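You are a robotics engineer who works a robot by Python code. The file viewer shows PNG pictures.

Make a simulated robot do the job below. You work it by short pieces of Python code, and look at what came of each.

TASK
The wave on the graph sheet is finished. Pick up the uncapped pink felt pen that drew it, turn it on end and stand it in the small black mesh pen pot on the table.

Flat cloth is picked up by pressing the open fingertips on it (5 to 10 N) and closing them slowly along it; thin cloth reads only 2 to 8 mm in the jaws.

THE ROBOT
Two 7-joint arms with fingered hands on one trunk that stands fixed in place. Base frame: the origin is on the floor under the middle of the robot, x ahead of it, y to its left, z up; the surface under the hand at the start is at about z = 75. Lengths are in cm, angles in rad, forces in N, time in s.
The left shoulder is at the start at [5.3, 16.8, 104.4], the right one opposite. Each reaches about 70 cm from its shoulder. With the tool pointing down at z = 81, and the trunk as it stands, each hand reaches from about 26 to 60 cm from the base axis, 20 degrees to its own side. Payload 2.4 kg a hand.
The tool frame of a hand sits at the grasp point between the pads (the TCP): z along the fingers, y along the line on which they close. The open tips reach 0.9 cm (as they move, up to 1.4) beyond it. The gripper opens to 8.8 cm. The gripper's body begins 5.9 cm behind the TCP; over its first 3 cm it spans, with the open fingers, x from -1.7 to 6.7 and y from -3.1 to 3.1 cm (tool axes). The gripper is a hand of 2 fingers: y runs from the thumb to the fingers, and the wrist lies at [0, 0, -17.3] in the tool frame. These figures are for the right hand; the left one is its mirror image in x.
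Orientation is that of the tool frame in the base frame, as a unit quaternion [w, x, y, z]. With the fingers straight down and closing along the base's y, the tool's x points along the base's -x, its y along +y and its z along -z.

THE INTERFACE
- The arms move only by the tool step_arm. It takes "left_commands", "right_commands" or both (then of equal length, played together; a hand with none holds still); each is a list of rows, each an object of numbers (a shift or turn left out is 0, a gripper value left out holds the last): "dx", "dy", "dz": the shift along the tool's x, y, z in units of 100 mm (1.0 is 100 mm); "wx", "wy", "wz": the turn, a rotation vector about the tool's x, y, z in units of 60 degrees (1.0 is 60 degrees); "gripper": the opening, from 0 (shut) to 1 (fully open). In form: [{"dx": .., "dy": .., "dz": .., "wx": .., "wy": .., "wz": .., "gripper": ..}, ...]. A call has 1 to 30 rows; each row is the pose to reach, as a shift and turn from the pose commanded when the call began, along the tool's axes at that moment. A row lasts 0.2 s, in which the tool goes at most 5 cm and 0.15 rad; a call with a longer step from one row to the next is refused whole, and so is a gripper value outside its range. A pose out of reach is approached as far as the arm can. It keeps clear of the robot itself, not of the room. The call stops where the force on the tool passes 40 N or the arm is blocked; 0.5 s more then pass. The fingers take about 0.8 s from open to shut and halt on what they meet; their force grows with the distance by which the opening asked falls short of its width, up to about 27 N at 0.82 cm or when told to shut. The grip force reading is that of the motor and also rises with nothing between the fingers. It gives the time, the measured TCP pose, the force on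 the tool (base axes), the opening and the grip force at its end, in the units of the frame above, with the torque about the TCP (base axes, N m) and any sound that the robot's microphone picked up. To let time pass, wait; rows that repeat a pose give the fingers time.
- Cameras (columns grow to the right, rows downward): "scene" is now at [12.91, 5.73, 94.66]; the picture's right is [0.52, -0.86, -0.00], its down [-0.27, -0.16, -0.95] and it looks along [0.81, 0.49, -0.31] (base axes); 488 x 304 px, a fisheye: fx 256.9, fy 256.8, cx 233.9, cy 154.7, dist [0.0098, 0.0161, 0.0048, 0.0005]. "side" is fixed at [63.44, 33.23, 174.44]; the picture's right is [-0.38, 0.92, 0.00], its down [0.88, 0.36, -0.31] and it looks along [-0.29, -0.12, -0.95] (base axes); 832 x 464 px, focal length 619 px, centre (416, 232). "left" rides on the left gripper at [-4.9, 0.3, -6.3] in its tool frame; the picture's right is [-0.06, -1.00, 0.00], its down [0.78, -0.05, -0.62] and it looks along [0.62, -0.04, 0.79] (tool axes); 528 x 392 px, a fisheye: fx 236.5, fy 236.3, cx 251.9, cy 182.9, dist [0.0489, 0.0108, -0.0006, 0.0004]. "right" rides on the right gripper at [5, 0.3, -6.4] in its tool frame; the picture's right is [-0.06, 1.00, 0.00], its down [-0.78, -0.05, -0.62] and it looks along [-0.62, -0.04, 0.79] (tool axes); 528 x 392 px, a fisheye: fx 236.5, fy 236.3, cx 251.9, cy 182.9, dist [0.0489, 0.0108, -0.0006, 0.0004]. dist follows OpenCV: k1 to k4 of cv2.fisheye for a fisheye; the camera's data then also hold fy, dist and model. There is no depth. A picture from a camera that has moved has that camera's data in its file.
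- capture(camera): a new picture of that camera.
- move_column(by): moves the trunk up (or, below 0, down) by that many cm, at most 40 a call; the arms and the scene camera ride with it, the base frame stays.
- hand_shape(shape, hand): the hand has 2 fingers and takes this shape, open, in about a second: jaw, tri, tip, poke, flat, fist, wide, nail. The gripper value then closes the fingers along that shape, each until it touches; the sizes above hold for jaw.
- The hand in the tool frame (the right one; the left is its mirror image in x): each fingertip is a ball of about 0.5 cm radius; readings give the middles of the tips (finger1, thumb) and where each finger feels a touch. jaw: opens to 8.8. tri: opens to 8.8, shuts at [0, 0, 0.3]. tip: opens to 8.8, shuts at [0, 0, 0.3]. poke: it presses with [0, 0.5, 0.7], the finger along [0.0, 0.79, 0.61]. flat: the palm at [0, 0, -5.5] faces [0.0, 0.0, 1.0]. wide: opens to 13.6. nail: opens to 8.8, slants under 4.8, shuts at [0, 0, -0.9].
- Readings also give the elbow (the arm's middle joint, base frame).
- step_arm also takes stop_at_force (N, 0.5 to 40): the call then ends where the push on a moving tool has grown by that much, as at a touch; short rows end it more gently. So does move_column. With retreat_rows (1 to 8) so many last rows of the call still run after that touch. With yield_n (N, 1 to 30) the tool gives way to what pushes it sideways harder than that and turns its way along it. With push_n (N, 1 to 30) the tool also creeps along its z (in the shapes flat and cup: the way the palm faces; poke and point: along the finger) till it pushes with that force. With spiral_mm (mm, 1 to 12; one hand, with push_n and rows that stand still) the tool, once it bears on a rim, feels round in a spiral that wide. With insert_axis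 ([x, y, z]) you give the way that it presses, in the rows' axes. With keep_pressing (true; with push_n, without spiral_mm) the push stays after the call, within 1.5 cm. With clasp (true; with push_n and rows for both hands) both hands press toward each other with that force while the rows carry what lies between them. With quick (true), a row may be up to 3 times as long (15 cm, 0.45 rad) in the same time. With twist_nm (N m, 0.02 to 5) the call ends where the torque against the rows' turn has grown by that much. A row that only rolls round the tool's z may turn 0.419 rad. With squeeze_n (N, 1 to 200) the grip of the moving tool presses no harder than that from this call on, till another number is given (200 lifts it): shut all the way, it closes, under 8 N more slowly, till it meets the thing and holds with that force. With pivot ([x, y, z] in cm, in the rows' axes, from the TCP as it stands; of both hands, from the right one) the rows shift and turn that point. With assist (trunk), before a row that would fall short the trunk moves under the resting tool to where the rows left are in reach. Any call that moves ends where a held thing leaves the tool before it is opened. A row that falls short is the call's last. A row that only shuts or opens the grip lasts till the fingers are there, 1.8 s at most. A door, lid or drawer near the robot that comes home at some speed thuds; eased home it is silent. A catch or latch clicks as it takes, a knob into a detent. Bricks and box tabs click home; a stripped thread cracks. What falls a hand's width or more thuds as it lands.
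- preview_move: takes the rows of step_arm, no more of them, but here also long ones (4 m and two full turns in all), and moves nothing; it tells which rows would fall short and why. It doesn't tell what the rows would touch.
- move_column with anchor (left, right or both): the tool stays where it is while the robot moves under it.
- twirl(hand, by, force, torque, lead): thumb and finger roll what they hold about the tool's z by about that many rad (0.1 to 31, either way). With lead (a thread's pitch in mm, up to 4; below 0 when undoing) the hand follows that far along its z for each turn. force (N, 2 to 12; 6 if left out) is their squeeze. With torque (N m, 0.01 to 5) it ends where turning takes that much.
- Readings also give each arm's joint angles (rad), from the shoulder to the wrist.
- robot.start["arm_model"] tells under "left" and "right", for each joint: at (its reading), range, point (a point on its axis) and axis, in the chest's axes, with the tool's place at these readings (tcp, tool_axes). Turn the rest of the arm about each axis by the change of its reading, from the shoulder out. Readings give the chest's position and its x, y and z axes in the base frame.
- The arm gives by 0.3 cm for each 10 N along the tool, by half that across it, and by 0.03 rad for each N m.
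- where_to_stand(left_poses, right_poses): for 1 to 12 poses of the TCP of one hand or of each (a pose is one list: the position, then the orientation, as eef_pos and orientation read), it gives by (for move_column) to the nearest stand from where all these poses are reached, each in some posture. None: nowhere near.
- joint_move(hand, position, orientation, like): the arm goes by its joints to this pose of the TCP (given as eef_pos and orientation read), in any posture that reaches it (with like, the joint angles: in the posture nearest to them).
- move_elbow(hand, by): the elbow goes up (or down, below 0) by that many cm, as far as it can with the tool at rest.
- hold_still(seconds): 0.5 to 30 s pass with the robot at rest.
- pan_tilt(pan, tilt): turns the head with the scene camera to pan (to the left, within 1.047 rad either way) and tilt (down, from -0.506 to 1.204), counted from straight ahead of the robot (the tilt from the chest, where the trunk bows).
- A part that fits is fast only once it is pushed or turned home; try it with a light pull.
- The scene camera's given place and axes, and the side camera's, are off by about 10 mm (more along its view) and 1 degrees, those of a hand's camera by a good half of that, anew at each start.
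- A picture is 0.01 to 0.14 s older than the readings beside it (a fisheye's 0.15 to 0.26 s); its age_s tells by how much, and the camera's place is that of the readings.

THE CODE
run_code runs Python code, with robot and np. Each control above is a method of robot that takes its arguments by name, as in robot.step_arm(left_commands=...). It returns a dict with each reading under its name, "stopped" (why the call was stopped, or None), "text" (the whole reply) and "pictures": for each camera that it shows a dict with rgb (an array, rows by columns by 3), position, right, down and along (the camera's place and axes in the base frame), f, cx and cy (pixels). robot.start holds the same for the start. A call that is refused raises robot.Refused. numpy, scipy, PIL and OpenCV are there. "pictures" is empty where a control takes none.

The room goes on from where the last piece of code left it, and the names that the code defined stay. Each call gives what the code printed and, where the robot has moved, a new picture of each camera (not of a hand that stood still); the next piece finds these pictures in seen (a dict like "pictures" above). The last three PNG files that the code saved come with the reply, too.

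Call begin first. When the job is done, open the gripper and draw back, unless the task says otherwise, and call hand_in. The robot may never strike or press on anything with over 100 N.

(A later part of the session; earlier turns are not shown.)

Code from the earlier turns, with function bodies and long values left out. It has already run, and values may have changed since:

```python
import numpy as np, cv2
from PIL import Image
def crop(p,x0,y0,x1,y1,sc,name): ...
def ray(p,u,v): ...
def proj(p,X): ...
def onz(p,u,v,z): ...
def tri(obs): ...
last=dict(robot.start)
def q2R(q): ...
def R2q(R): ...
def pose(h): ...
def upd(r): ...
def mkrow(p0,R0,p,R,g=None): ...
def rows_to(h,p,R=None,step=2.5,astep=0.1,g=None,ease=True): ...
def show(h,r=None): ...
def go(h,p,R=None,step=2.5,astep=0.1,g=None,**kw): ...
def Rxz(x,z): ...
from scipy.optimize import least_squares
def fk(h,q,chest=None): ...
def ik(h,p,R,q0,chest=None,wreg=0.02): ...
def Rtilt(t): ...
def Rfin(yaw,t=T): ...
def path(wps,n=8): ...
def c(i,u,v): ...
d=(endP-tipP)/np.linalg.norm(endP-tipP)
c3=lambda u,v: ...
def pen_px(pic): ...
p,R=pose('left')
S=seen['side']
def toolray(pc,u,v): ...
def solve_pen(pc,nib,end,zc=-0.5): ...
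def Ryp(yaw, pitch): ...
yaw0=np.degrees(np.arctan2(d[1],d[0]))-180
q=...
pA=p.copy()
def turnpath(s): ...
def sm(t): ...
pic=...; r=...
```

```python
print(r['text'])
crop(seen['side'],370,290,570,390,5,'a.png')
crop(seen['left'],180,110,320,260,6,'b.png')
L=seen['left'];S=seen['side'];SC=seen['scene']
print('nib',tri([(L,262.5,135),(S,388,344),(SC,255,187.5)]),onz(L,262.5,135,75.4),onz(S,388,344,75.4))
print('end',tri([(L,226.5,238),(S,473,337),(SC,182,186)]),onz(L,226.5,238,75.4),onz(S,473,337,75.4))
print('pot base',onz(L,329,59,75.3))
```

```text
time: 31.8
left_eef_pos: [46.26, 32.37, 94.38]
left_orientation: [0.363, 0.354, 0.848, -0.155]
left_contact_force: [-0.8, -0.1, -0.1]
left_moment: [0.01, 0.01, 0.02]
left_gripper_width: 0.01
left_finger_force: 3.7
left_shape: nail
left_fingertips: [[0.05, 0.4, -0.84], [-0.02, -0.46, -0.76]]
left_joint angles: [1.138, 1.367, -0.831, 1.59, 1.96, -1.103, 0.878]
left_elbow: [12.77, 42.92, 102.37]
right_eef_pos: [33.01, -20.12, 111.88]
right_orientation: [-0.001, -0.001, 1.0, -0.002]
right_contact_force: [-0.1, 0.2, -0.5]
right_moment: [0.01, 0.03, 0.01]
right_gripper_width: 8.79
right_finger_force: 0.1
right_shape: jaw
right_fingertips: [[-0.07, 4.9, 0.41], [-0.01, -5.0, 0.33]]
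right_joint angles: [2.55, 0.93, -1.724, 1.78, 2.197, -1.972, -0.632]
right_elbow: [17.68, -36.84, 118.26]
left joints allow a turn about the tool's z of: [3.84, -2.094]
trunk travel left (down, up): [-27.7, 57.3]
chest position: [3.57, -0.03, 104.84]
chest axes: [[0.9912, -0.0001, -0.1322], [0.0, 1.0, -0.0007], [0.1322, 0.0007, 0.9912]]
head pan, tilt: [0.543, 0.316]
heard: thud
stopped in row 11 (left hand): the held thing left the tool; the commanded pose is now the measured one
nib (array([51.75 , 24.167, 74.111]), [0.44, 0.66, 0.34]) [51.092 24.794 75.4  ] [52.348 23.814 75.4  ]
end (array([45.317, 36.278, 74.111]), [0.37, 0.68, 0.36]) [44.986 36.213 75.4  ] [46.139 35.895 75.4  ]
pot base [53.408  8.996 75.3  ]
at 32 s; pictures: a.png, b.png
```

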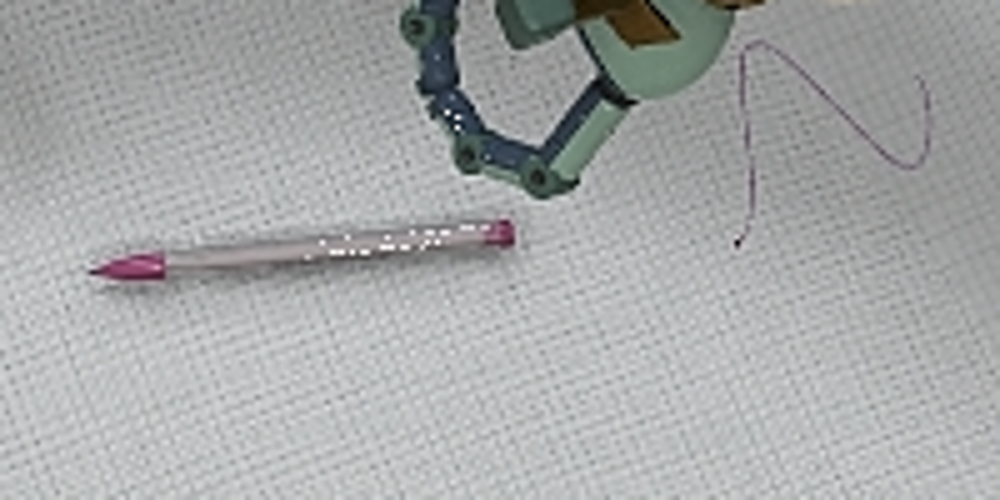

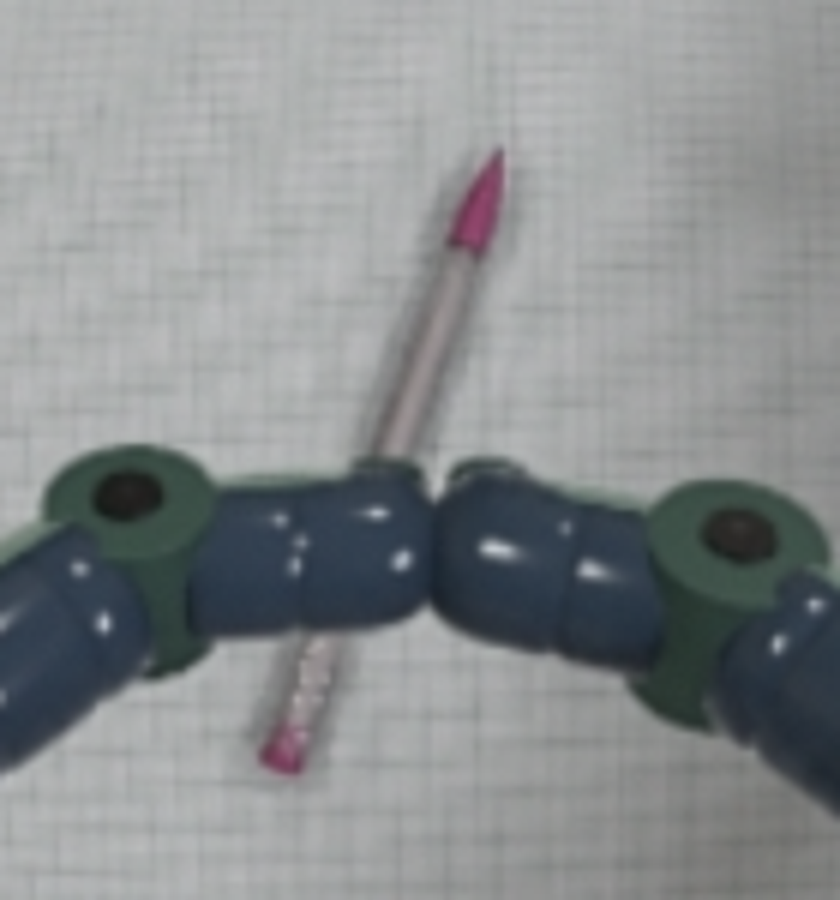

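```python
r=upd(robot.hand_shape(shape='jaw',hand='left')); show('left')
tipP=np.array([51.3,24.7,75.4]); endP=np.array([45.1,36.2,75.4])
d=(endP-tipP)/np.linalg.norm(endP-tipP); yawg=np.degrees(np.arctan2(-d[1],-d[0])); print(yawg)
Rg=Ryp(yawg,-10)
gp=tipP+4.2*d
rows=rows_to('left',gp+[0,0,7]-1.5*d,Rg,step=1.5,astep=0.08)
print(len(rows),robot.preview_move(left_commands=rows)['text'])
go('left',gp+[0,0,7]-1.5*d,Rg,step=1.5,astep=0.08,g=0.26)
W=[robot.capture(camera='left')['pictures']['left']]
crop(W[-1],150,20,350,280,4,'v.png')
```

```text
left t 32.8 stop None pos [46.25, 32.38, 94.37] q [0.363, 0.354, 0.848, -0.155] F [0.2, -0.2, -1.1] w 8.29 ff 0.0 
   j [1.138, 1.367, -0.831, 1.59, 1.96, -1.105, 0.878] elbow [12.77, 42.92, 102.37] tips [[-0.01, 4.68, 0.46], [0.02, -4.74, 0.31]]
-61.66954191445995
13 every row is in reach
left fingertips at the last pose, as now bent (base frame): [[54.1, 29.4, 82.0], [45.8, 25.0, 82.0]]
left t 35.9 stop None pos [50.09, 27.07, 82.58] q [-0.077, 0.513, 0.854, 0.048] F [0.2, 0.5, 0.3] w 2.37 ff 0.3 
   j [1.433, 0.688, -1.255, 1.14, 1.206, -1.747, 0.89] elbow [27.12, 31.92, 99.45] tips [[0.04, 1.75, 0.32], [0.0, -1.68, 0.24]]
at 36 s; pictures: scene, left, side, v.png
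```

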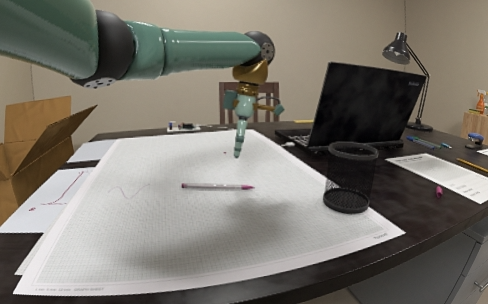

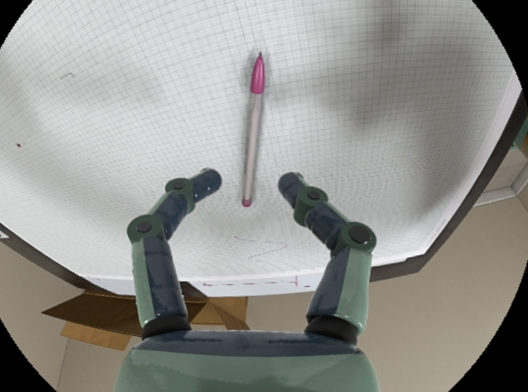

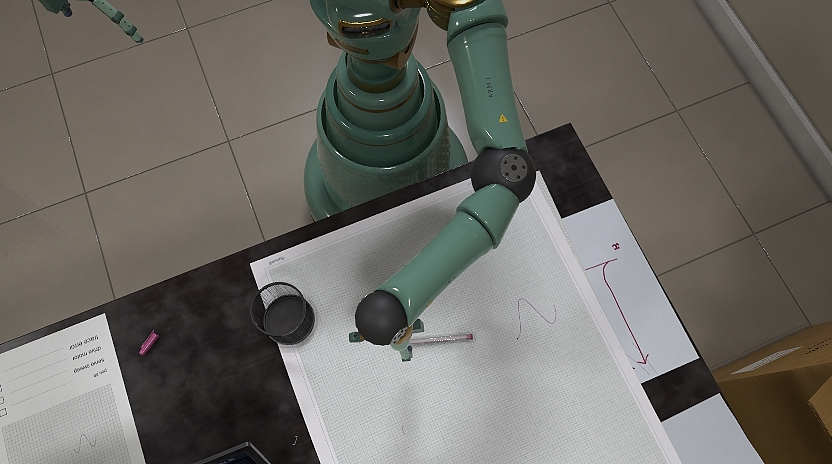

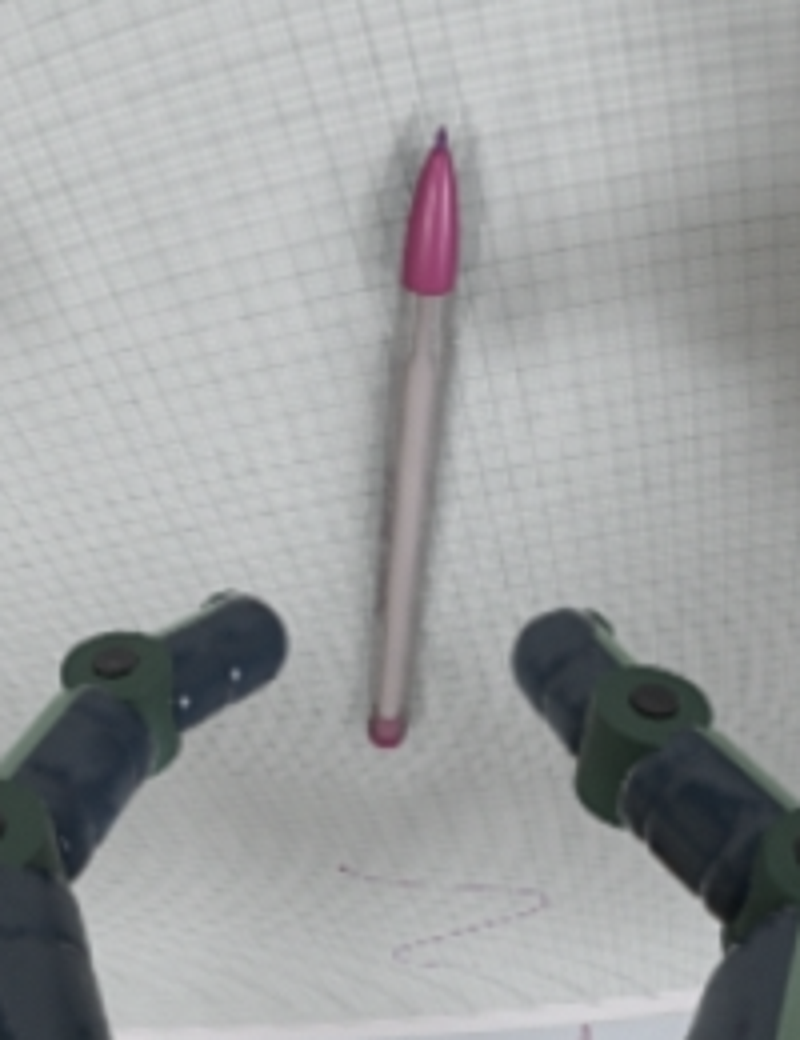

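```python
cw=lambda u,v:(W[-1],150+(u+.5)/4-.5,20+(v+.5)/4-.5)
tipP=onz(*cw(442,127),75.4); endP=onz(*cw(387,735),75.4); print(tipP,endP,np.linalg.norm(tipP-endP))
d=(endP-tipP)/np.linalg.norm(endP-tipP); yawg=np.degrees(np.arctan2(-d[1],-d[0])); print(yawg)
Rg=Ryp(yawg,-10)
gp=tipP+4.3*d
tcp_g=gp-0.3*Rg[:,2]
go('left',tcp_g+[0,0,1.5],Rg,step=1.0,g=0.23)
W.append(robot.capture(camera='left')['pictures']['left'])
r=go('left',tcp_g+[0,0,-0.6],Rg,step=0.12,stop_at_force=3)
W.append(robot.capture(camera='left')['pictures']['left'])
crop(W[-1],150,20,350,280,4,'v.png')
```

```text
[51.071 25.068 75.4  ] [45.031 36.718 75.4  ] 13.122817581796564
-62.59507364053748
left t 37.5 stop None pos [49.03, 28.79, 77.03] q [-0.075, 0.518, 0.851, 0.041] F [-0.1, 0.3, 0.6] w 2.15 ff 0.2 
   j [1.314, 0.719, -1.257, 1.117, 1.18, -1.621, 0.845] elbow [26.13, 32.61, 97.05] tips [[-0.05, 1.48, 0.28], [0.04, -1.59, 0.36]]
left t 40.6 stop stopped in row 13 (left hand): the force on the tool changed by as much as was asked; the commanded pose now lies on the row's line, as far along as the tool got pos [49.3, 28.78, 76.04] q [-0.072, 0.517, 0.852, 0.045] F [0.5, 0.8, 1.7] w 2.06 ff 0.0 
   j [1.297, 0.707, -1.258, 1.094, 1.164, -1.592, 0.84] elbow [26.12, 32.27, 96.68] tips [[0.03, 1.67, 0.4], [0.04, -1.59, 0.36]]
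at 41 s; pictures: scene, left, side, v.png
```

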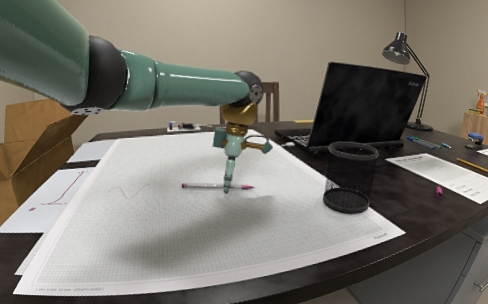

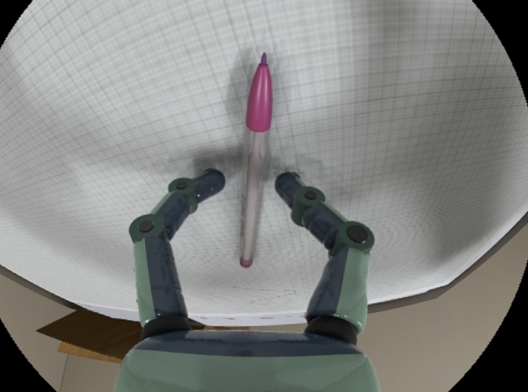

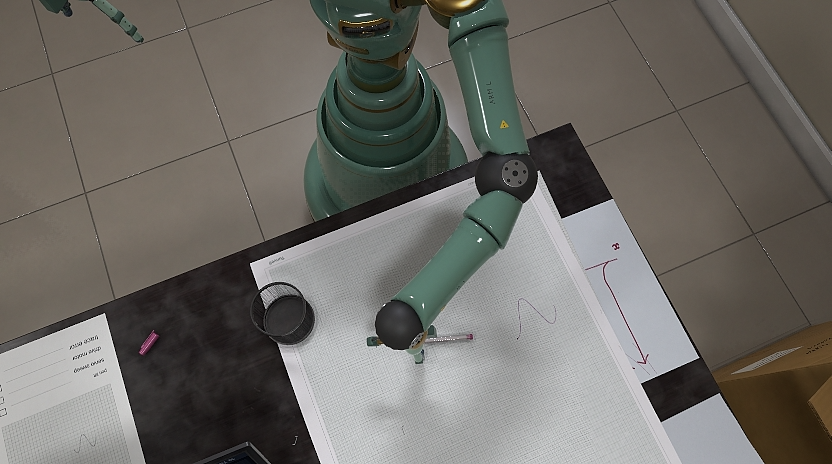

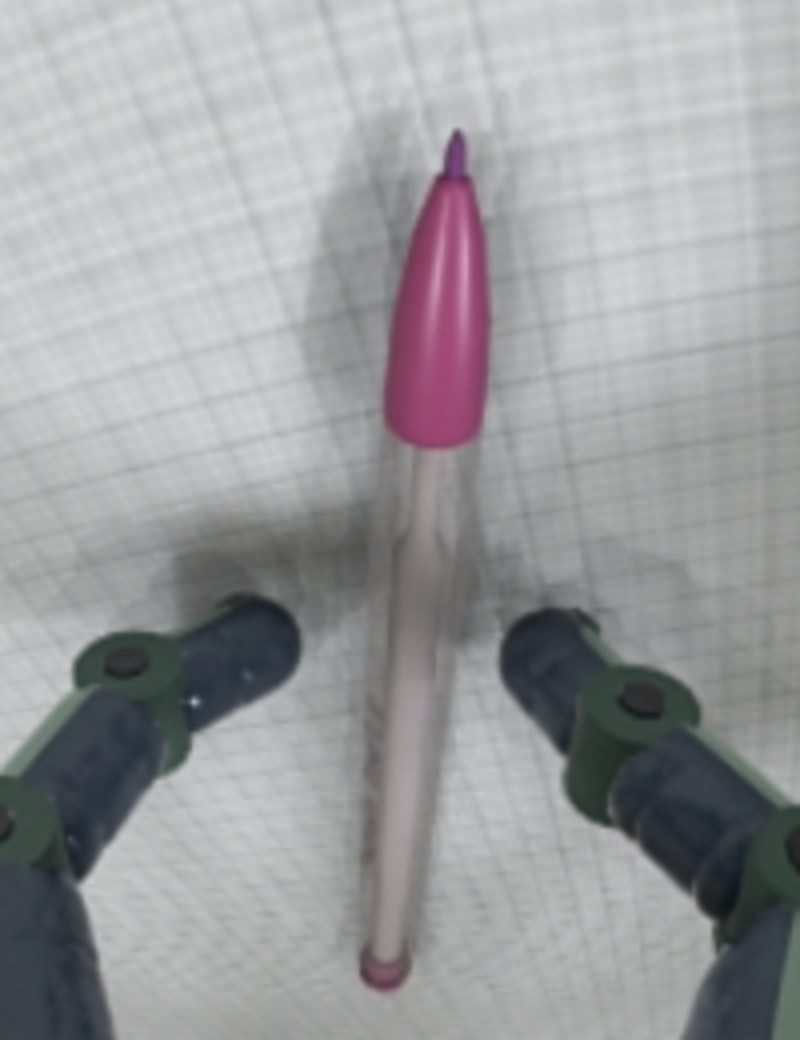

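```python
r=upd(robot.step_arm(left_commands=[dict(dy=-0.008)]*3,push_n=4)); show('left'); print(r.get('left_touch'))
r=upd(robot.step_arm(left_commands=[dict(gripper=0.0)]*5,push_n=4,squeeze_n=5)); show('left'); print(r.get('left_touch'),r.get('left_mean force'))
pic=robot.capture(camera='left')['pictures']['left']; print(pen_px(pic))
crop(pic,150,20,350,280,4,'v.png')
```

```text
left t 41.3 stop None pos [49.14, 28.94, 76.0] q [-0.071, 0.517, 0.852, 0.046] F [1.2, 0.3, 4.8] w 2.07 ff 0.1 
   j [1.293, 0.71, -1.258, 1.103, 1.162, -1.59, 0.845] elbow [25.9, 32.78, 96.42] tips [[0.03, 1.67, 0.4], [0.04, -1.59, 0.36]]
[[-0.32, 1.62, 1.0], None]
left t 43.5 stop None pos [49.09, 28.82, 76.03] q [-0.072, 0.517, 0.852, 0.045] F [0.7, -0.4, 4.5] w 0.15 ff 4.9 
   j [1.295, 0.709, -1.257, 1.101, 1.164, -1.593, 0.843] elbow [25.9, 32.78, 96.42] tips [[0.0, 0.92, 0.41], [0.03, -0.43, 0.29]]
[[0.05, 0.59, 0.52], [0.02, -0.23, 0.43]] [0.03, 0.14, 4.43]
[([229, 50, 26, 78, 1417], [240.75, 95.03]), ([248, 259, 6, 6, 22], [250.36, 261.86])]
at 44 s; pictures: scene, left, side, v.png
```

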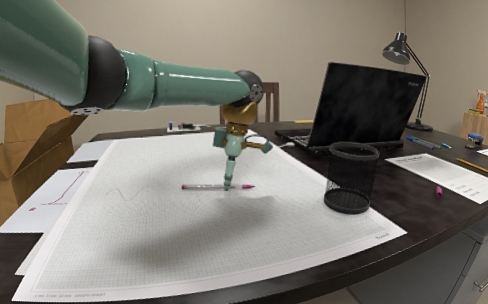

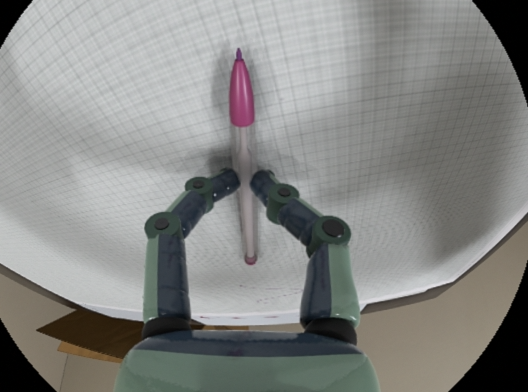

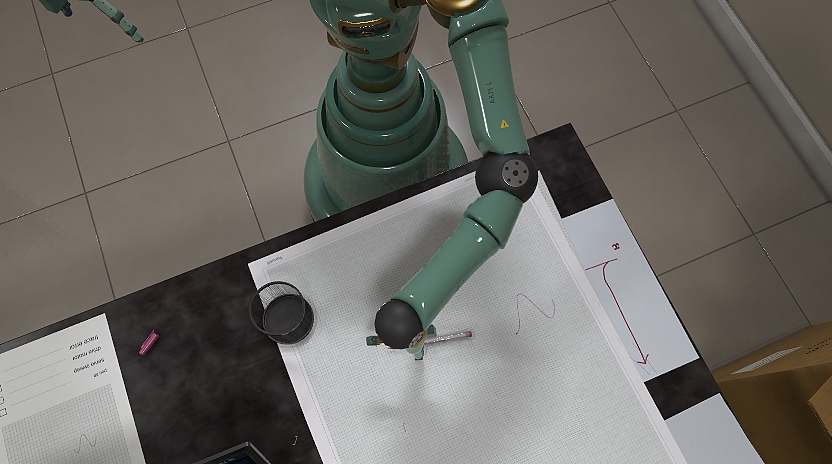

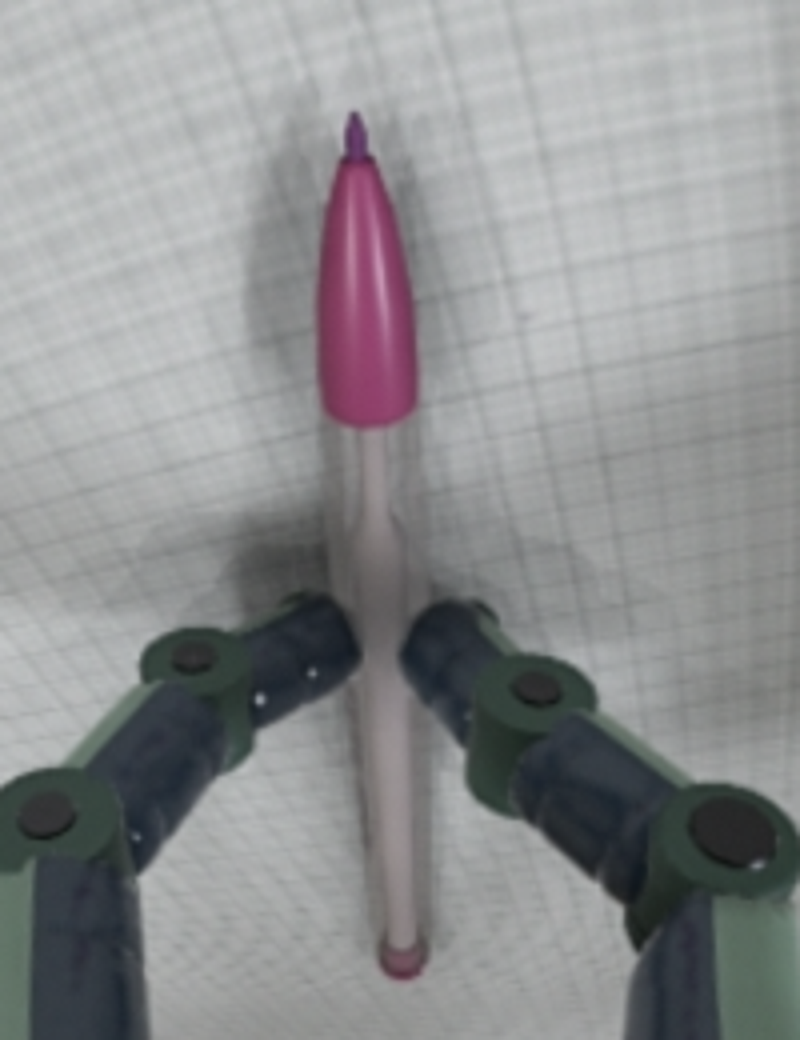

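```python
r=upd(robot.step_arm(left_commands=[dict(gripper=g) for g in (0.06,0.10,0.14,0.18,0.22,0.23,0.23)],push_n=4)); show('left'); print(r.get('left_touch'))
p,R=pose('left')
go('left',p+[0,0,3],None,step=0.6)
r=upd(robot.hand_shape(shape='nail',hand='left'))
p,R=pose('left')
Rg=Ryp(yawg,0)
go('left',p+[0,0,-0.5],Rg,step=0.6,astep=0.04,g=0.22)
W.append(robot.capture(camera='left')['pictures']['left'])
crop(W[-1],150,0,350,260,4,'v.png')
```

```text
left t 46.2 stop None pos [49.11, 28.76, 75.89] q [-0.072, 0.517, 0.852, 0.045] F [1.1, 0.3, 7.0] w 1.99 ff 0.0 
   j [1.292, 0.707, -1.255, 1.098, 1.162, -1.59, 0.841] elbow [25.72, 32.33, 96.61] tips [[-0.03, 1.26, 0.32], [0.04, -1.41, 0.32]]
[[-0.37, 1.28, 0.88], [-0.3, -1.5, 0.84]]
left t 48.0 stop None pos [49.11, 28.87, 78.54] q [-0.072, 0.517, 0.852, 0.045] F [0.3, 0.1, -1.1] w 2.04 ff 0.1 
   j [1.332, 0.733, -1.236, 1.154, 1.175, -1.66, 0.855] elbow [26.01, 33.06, 97.59] tips [[0.02, 1.65, 0.42], [-0.03, -1.61, 0.27]]
left t 50.4 stop None pos [48.96, 29.02, 78.11] q [-0.002, 0.519, 0.855, 0.006] F [-0.3, -0.1, -0.4] w 2.3 ff 4.9 
   j [1.267, 0.813, -1.157, 1.215, 1.253, -1.548, 0.824] elbow [24.48, 34.58, 97.02] tips [[-0.07, 1.57, -0.92], [0.04, -1.71, -0.88]]
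at 50 s; pictures: scene, left, side, v.png
```

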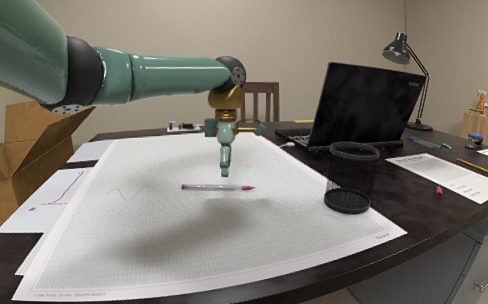

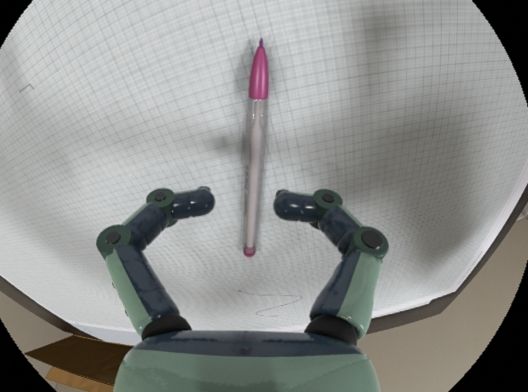

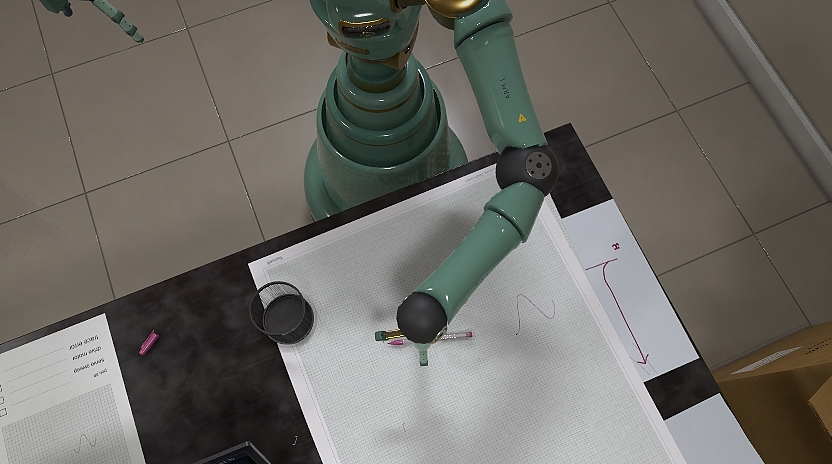

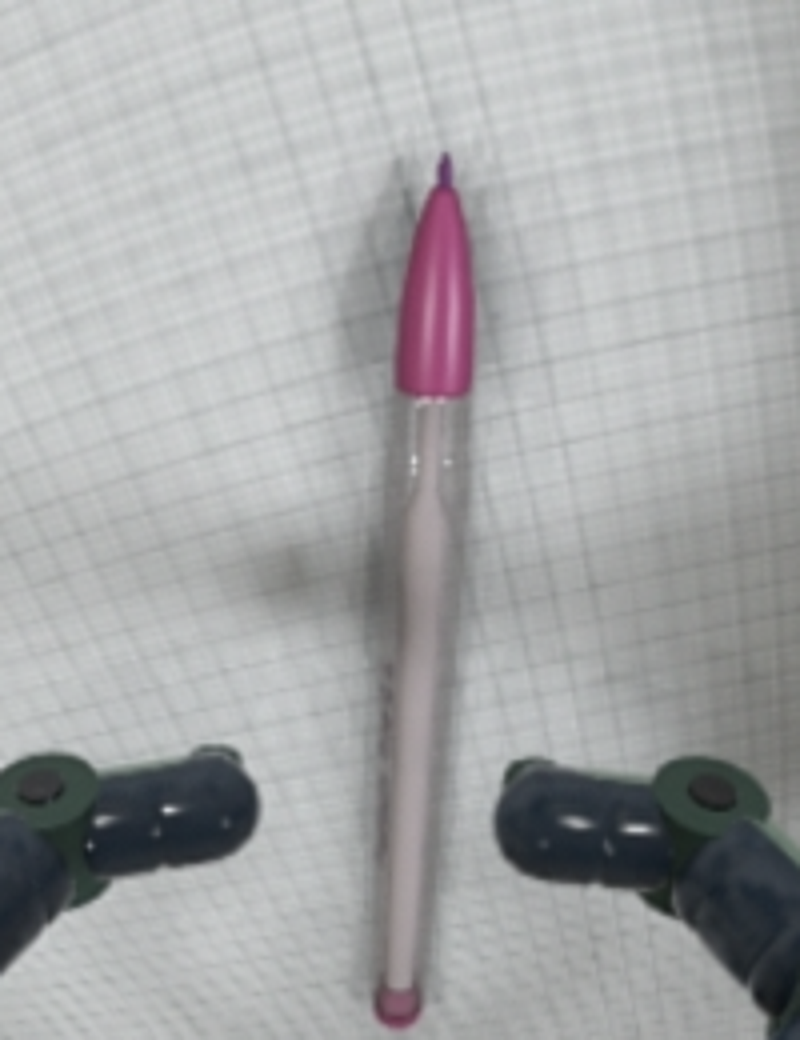

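```python
r=upd(robot.hold_still(seconds=0.6)); show('left')
W.append(robot.capture(camera='left')['pictures']['left'])
print(pen_px(W[-1]))
cw=lambda u,v:(W[-2],150+(u+.5)/4-.5,(v+.5)/4-.5)
tipP=onz(*cw(446,153),75.5); endP=onz(*cw(398,1008),75.5); print(tipP,endP,np.linalg.norm(tipP-endP))
d=(endP-tipP)/np.linalg.norm(endP-tipP); yawg=np.degrees(np.arctan2(-d[1],-d[0])); print(yawg)
Rg=Ryp(yawg,0)
gp=tipP+4.2*d
go('left',[gp[0],gp[1],75.9],Rg,step=0.6)
r=go('left',[gp[0],gp[1],74.3],Rg,step=0.1,stop_at_force=2.5); print(r.get('left_touch'))
W.append(robot.capture(camera='left')['pictures']['left'])
crop(W[-1],150,40,350,300,4,'v.png')
```

```text
left t 51.0 stop None pos [48.95, 29.02, 78.11] q [-0.002, 0.519, 0.855, 0.006] F [-1.0, 1.3, 0.1] w 1.77 ff 0.0 
   j [1.267, 0.812, -1.157, 1.215, 1.253, -1.55, 0.826] elbow [24.48, 34.58, 97.02] tips [[-0.07, 1.29, -0.87], [-0.05, -1.47, -0.88]]
[([249, 41, 20, 59, 867], [258.97, 75.39]), ([245, 249, 9, 8, 60], [249.12, 252.55])]
[50.975 25.05  75.5  ] [45.044 35.908 75.5  ] 12.372410057462849
-61.35515775168574
left t 52.2 stop None pos [48.88, 28.51, 75.89] q [-0.001, 0.512, 0.859, -0.002] F [-0.7, 0.0, -0.1] w 1.78 ff 0.0 
   j [1.223, 0.789, -1.157, 1.178, 1.244, -1.499, 0.829] elbow [24.36, 34.08, 96.16] tips [[0.03, 1.36, -0.75], [-0.05, -1.47, -0.88]]
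left t 55.7 stop stopped in row 15 (left hand): the force on the tool changed by as much as was asked; the commanded pose now lies on the row's line, as far along as the tool got pos [49.06, 28.61, 74.67] q [0.003, 0.507, 0.862, -0.004] F [0.1, 0.7, 0.0] w 1.97 ff 0.0 
   j [1.206, 0.771, -1.154, 1.134, 1.241, -1.47, 0.81] elbow [24.25, 33.77, 95.65] tips [[-0.03, 1.49, -0.87], [-0.05, -1.47, -0.88]]
None
at 56 s; pictures: scene, left, side, v.png
```

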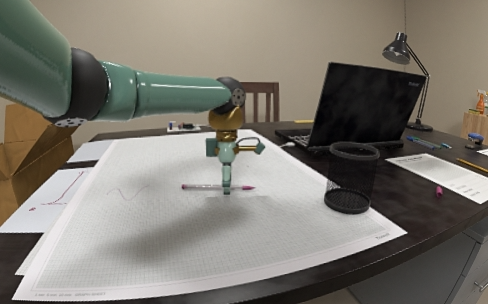

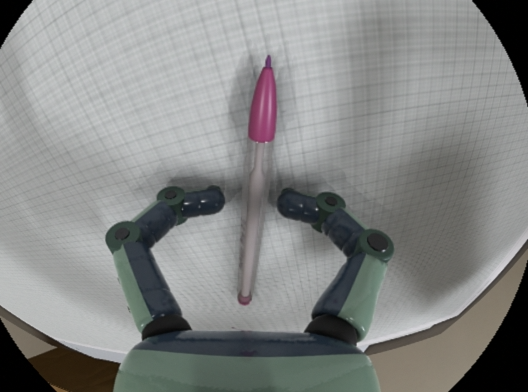

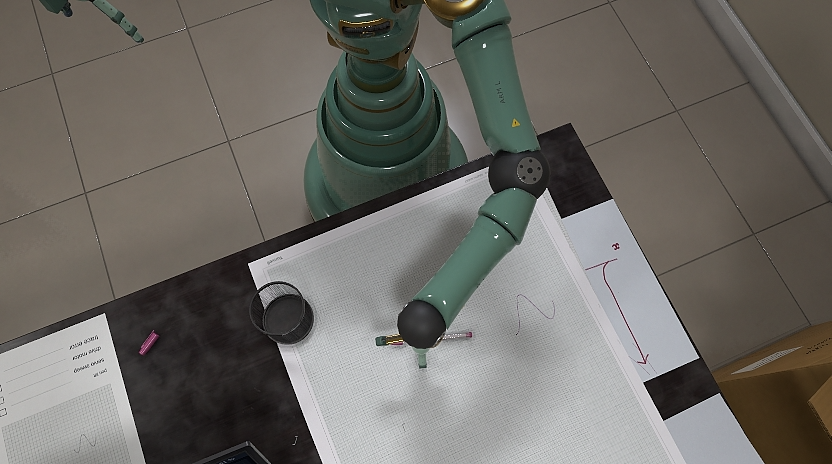

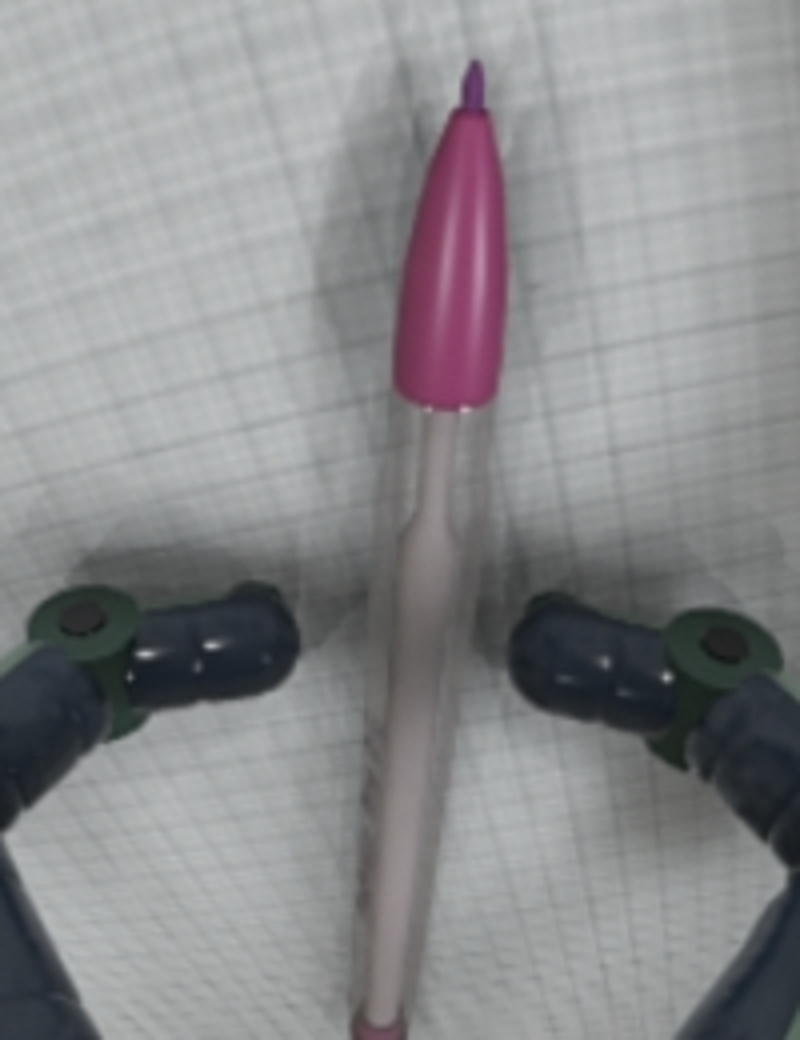

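```python
r=upd(robot.step_arm(left_commands=[dict(dy=-0.012,dz=-0.005)]*2)); 
r=upd(robot.step_arm(left_commands=[dict()]*4,push_n=3)); show('left'); print(r.get('left_touch'),r.get('left_mean force'))
r=upd(robot.step_arm(left_commands=[dict(gripper=0.0)]*3,push_n=3,squeeze_n=5)); show('left'); print(r.get('left_touch'),r.get('left_mean force'))
pic=robot.capture(camera='left')['pictures']['left']; print(pen_px(pic))
crop(pic,150,40,350,320,4,'v.png')
```

```text
left t 57.2 stop None pos [48.93, 28.73, 74.62] q [0.003, 0.507, 0.862, -0.004] F [0.2, 0.1, 3.5] w 2.02 ff 0.1 
   j [1.203, 0.775, -1.154, 1.141, 1.239, -1.468, 0.813] elbow [24.28, 33.96, 95.73] tips [[-0.03, 1.49, -0.87], [-0.05, -1.47, -0.88]]
None [0.16, 0.32, 2.01]
left t 58.3 stop None pos [48.96, 28.72, 74.62] q [0.003, 0.507, 0.862, -0.004] F [0.3, -0.4, 2.0] w 0.82 ff 0.0 
   j [1.203, 0.773, -1.154, 1.14, 1.239, -1.468, 0.815] elbow [24.28, 33.96, 95.73] tips [[-0.03, 0.55, -0.88], [-0.07, -1.27, -0.9]]
None [0.28, 0.44, 3.08]
[([249, 55, 29, 88, 1755], [263.94, 106.44]), ([247, 299, 7, 7, 36], [250.33, 301.94])]
at 59 s; pictures: scene, left, side, v.png
```

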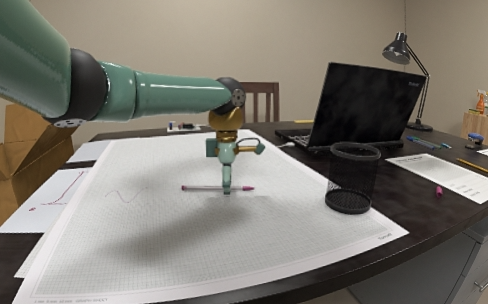

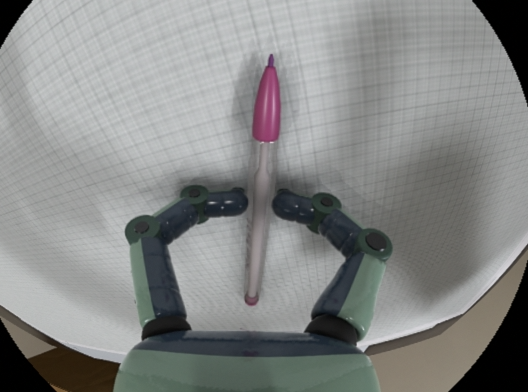

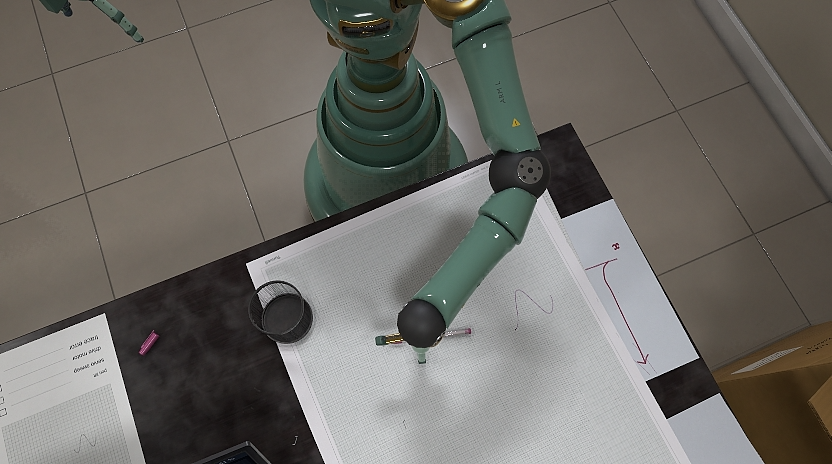

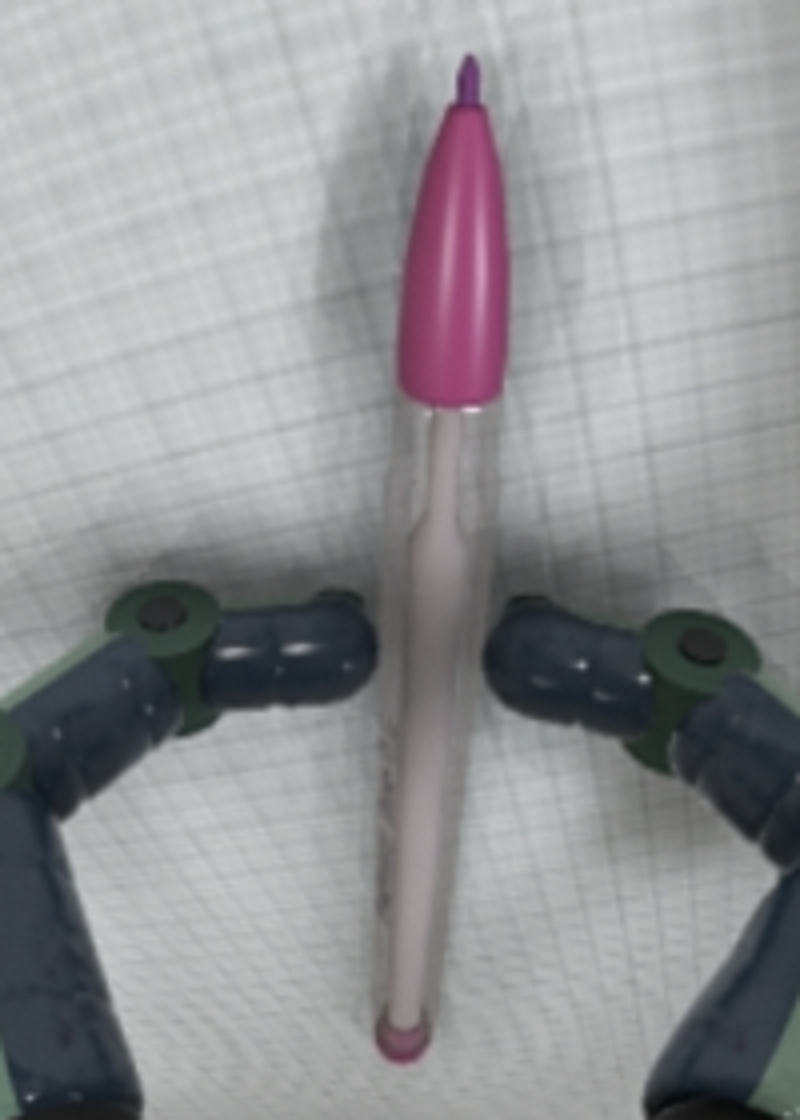

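```python
r=upd(robot.hold_still(seconds=0.5)); show('left'); print(r.get('left_touch'),r.get('left_mean force'))
r=upd(robot.step_arm(left_commands=[dict(gripper=0.0)]*6,push_n=3,squeeze_n=5)); show('left'); print(r.get('left_touch'),r.get('left_mean force'))
pic=robot.capture(camera='left')['pictures']['left']; print(pen_px(pic))
crop(pic,150,40,350,320,4,'v.png')
```

```text
left t 59.1 stop None pos [48.93, 28.69, 74.61] q [0.003, 0.507, 0.862, -0.004] F [0.6, -0.5, 3.6] w 0.51 ff 5.1 
   j [1.203, 0.773, -1.154, 1.14, 1.239, -1.468, 0.815] elbow [24.28, 33.96, 95.73] tips [[0.03, 0.36, -0.91], [0.02, -1.15, -0.89]]
[[-0.04, 0.08, -0.78], [0.06, -0.79, -0.78]] [-0.03, 0.18, 3.28]
left t 60.4 stop None pos [48.95, 28.69, 74.63] q [0.003, 0.507, 0.862, -0.004] F [1.0, 0.5, 3.2] w 0.47 ff 5.4 
   j [1.203, 0.773, -1.154, 1.14, 1.239, -1.47, 0.815] elbow [24.28, 33.96, 95.73] tips [[-0.04, 0.55, -0.83], [0.07, -1.12, -0.87]]
[[-0.02, 0.26, -0.76], [0.06, -0.8, -0.78]] [0.22, 0.16, 3.23]
[([252, 56, 28, 86, 1745], [266.68, 106.19]), ([247, 298, 7, 8, 46], [250.0, 301.35])]
at 60 s; pictures: scene, side, v.png
```

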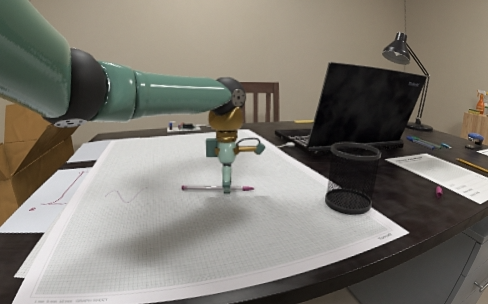

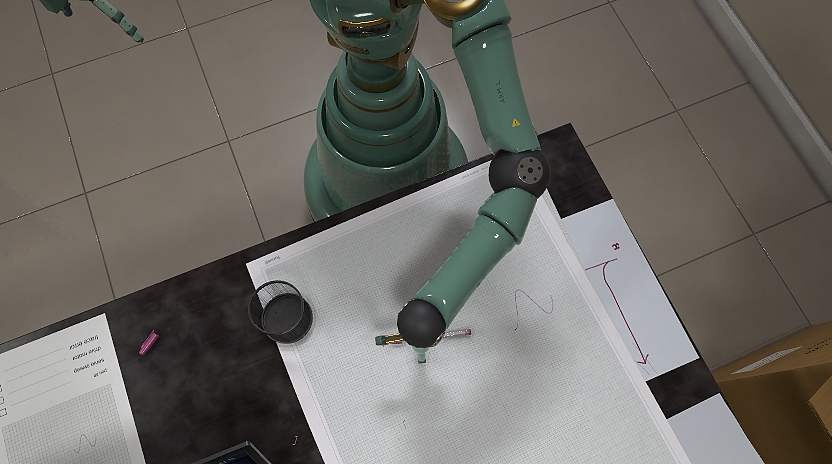

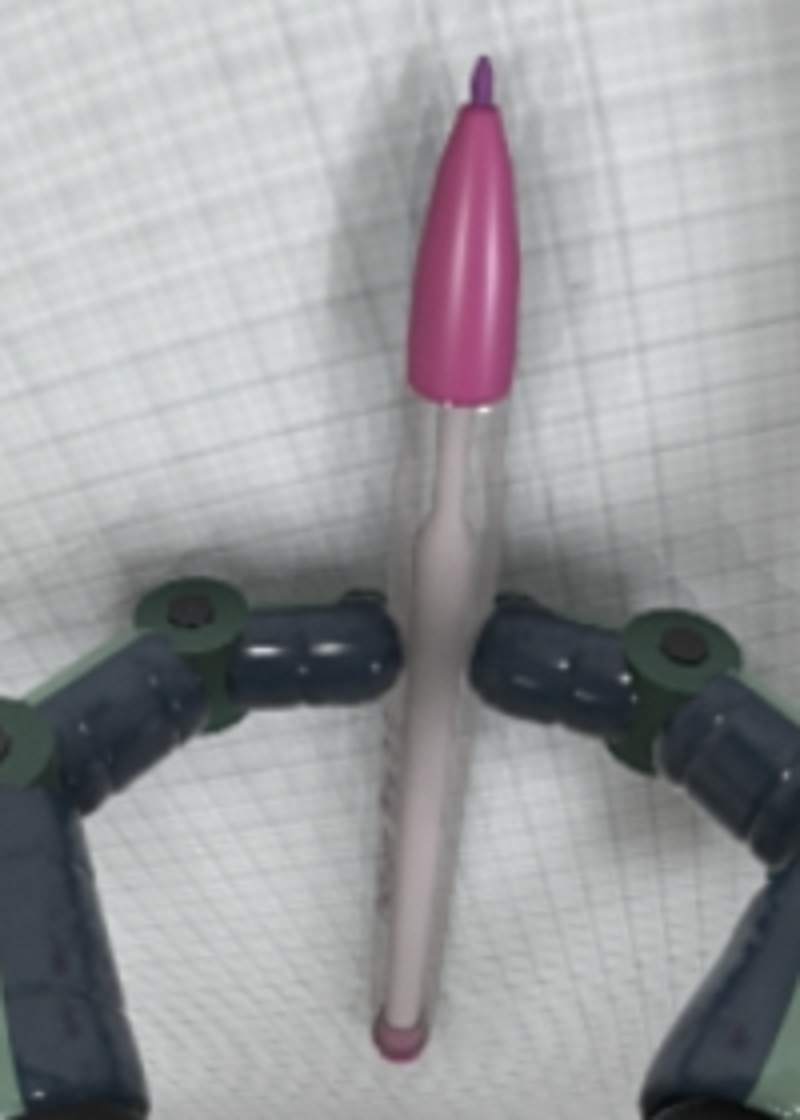

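```python
ims=[]
for sq in (8,12):
    r=upd(robot.step_arm(left_commands=[dict(gripper=0.0)]*5,push_n=3,squeeze_n=sq)); show('left'); print(r.get('left_touch'),r.get('left_mean force'))
    pic=robot.capture(camera='left')['pictures']['left']; print(pen_px(pic))
    ims.append(np.array(Image.fromarray(pic['rgb'][120:240,215:305]).resize((630,840),Image.BICUBIC)))
Image.fromarray(np.hstack(ims)).save('v.png')
```

```text
left t 61.6 stop None pos [48.95, 28.69, 74.63] q [0.003, 0.507, 0.862, -0.004] F [0.8, 0.6, 2.0] w 0.47 ff 4.7 
   j [1.203, 0.773, -1.154, 1.14, 1.239, -1.47, 0.815] elbow [24.28, 33.96, 95.73] tips [[-0.04, 0.55, -0.83], [0.07, -1.12, -0.87]]
[[0.01, 0.2, -0.81], [-0.01, -0.81, -0.81]] [0.36, 0.32, 3.23]
[([252, 56, 28, 86, 1727], [266.75, 106.23]), ([247, 299, 7, 7, 35], [249.74, 301.8])]
left t 62.8 stop None pos [48.96, 28.53, 74.65] q [0.003, 0.507, 0.862, -0.004] F [-0.4, -0.6, 4.0] w 0.46 ff 4.9 
   j [1.203, 0.773, -1.154, 1.141, 1.239, -1.47, 0.815] elbow [24.28, 33.96, 95.73] tips [[-0.04, 0.55, -0.83], [0.07, -1.12, -0.87]]
[[0.02, 0.24, -0.7], [0.03, -0.83, -0.63]] [0.4, -0.05, 3.57]
[([252, 55, 28, 86, 1702], [266.33, 105.35]), ([247, 298, 7, 7, 38], [250.34, 301.03])]
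at 63 s; pictures: scene, side, v.png
```

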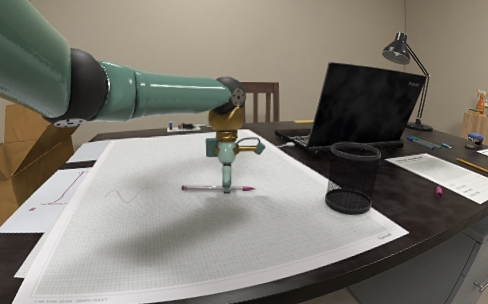

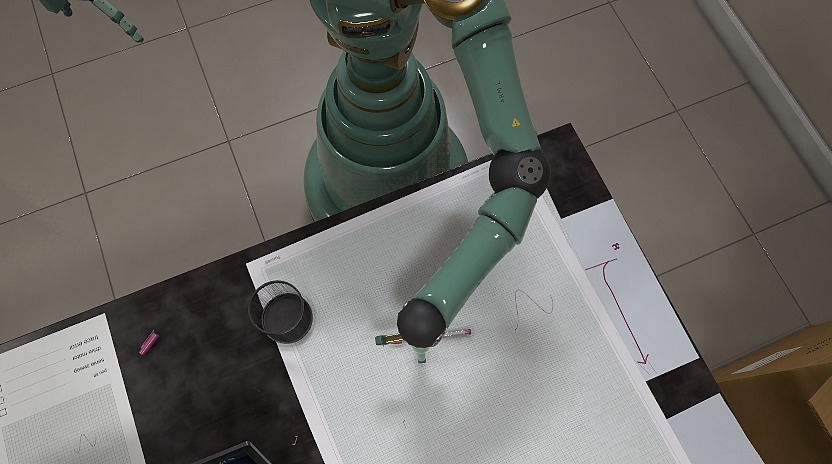

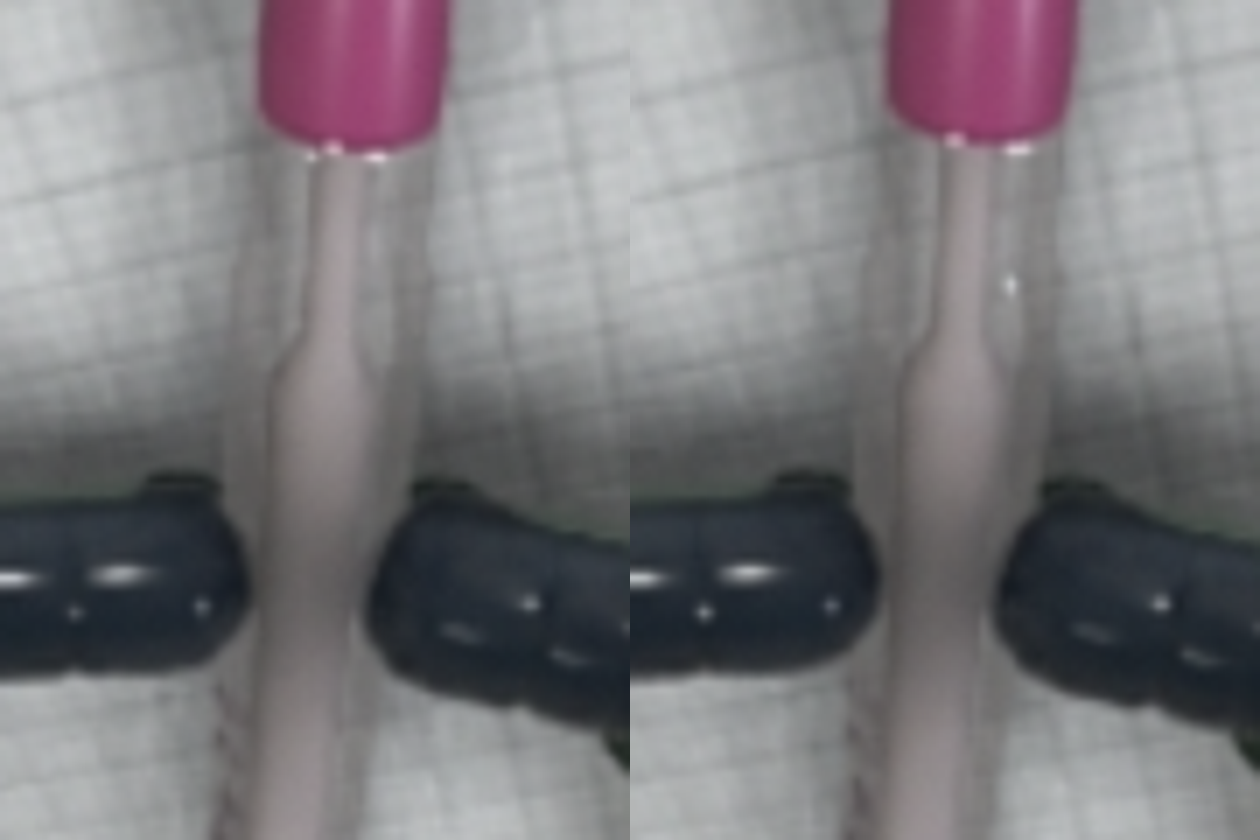

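```python
def cone(pic):
    a=pic['rgb'].astype(float); s=np.clip(((a[...,0]-a[...,1])-12)/25,0,1)*((a[...,2]-a[...,1])>2)
    s[:,:225]=0;s[:,300:]=0
    out=[]
    for lo,hi in ((20,175),(240,330)):
        w=s[lo:hi]; yy,xx=np.mgrid[lo:hi,0:s.shape[1]]; m=w.sum()+1e-9
        out.append([round(float(m)),round(float((w*xx).sum()/m),2),round(float((w*yy).sum()/m),2)])
    return out
def st(tag=''):
    global pic
    pic=robot.capture(camera='left')['pictures']['left']
    print(tag,'t',last['time'],last['stopped'],'z',last['left_eef_pos'][2],'w',last['left_gripper_width'],'ff',last['left_finger_force'],'touch',r.get('left_touch'),'tips',last['left_fingertips'],cone(pic))
st('table')
r=upd(robot.step_arm(left_commands=[dict(dz=-0.04),dict(dz=-0.09)],squeeze_n=5)); st('lift')
r=upd(robot.hold_still(seconds=1.5)); st('hold')
crop(pic,150,40,350,320,4,'v.png')
```

```text
table t 62.8 None z 74.65 w 0.46 ff 4.9 touch [[0.02, 0.24, -0.7], [0.03, -0.83, -0.63]] tips [[-0.04, 0.55, -0.83], [0.07, -1.12, -0.87]] [[1760, 266.3, 105.28], [59, 250.13, 300.72]]
lift t 63.7 None z 75.4 w 0.26 ff 5.6 touch [[0.03, 0.1, -0.54], [-0.01, -0.76, -0.54]] tips [[-0.06, 0.39, -0.8], [0.07, -1.12, -0.87]] [[1704, 267.16, 104.48], [59, 248.62, 296.46]]
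hold t 65.2 None z 75.39 w 0.24 ff 5.0 touch [[0.04, 0.18, -0.51], [-0.02, -0.7, -0.65]] tips [[-0.07, 0.4, -0.81], [-0.05, -0.98, -0.85]] [[1702, 266.57, 103.93], [63, 248.3, 295.55]]
at 65 s; pictures: scene, left, side, v.png
```

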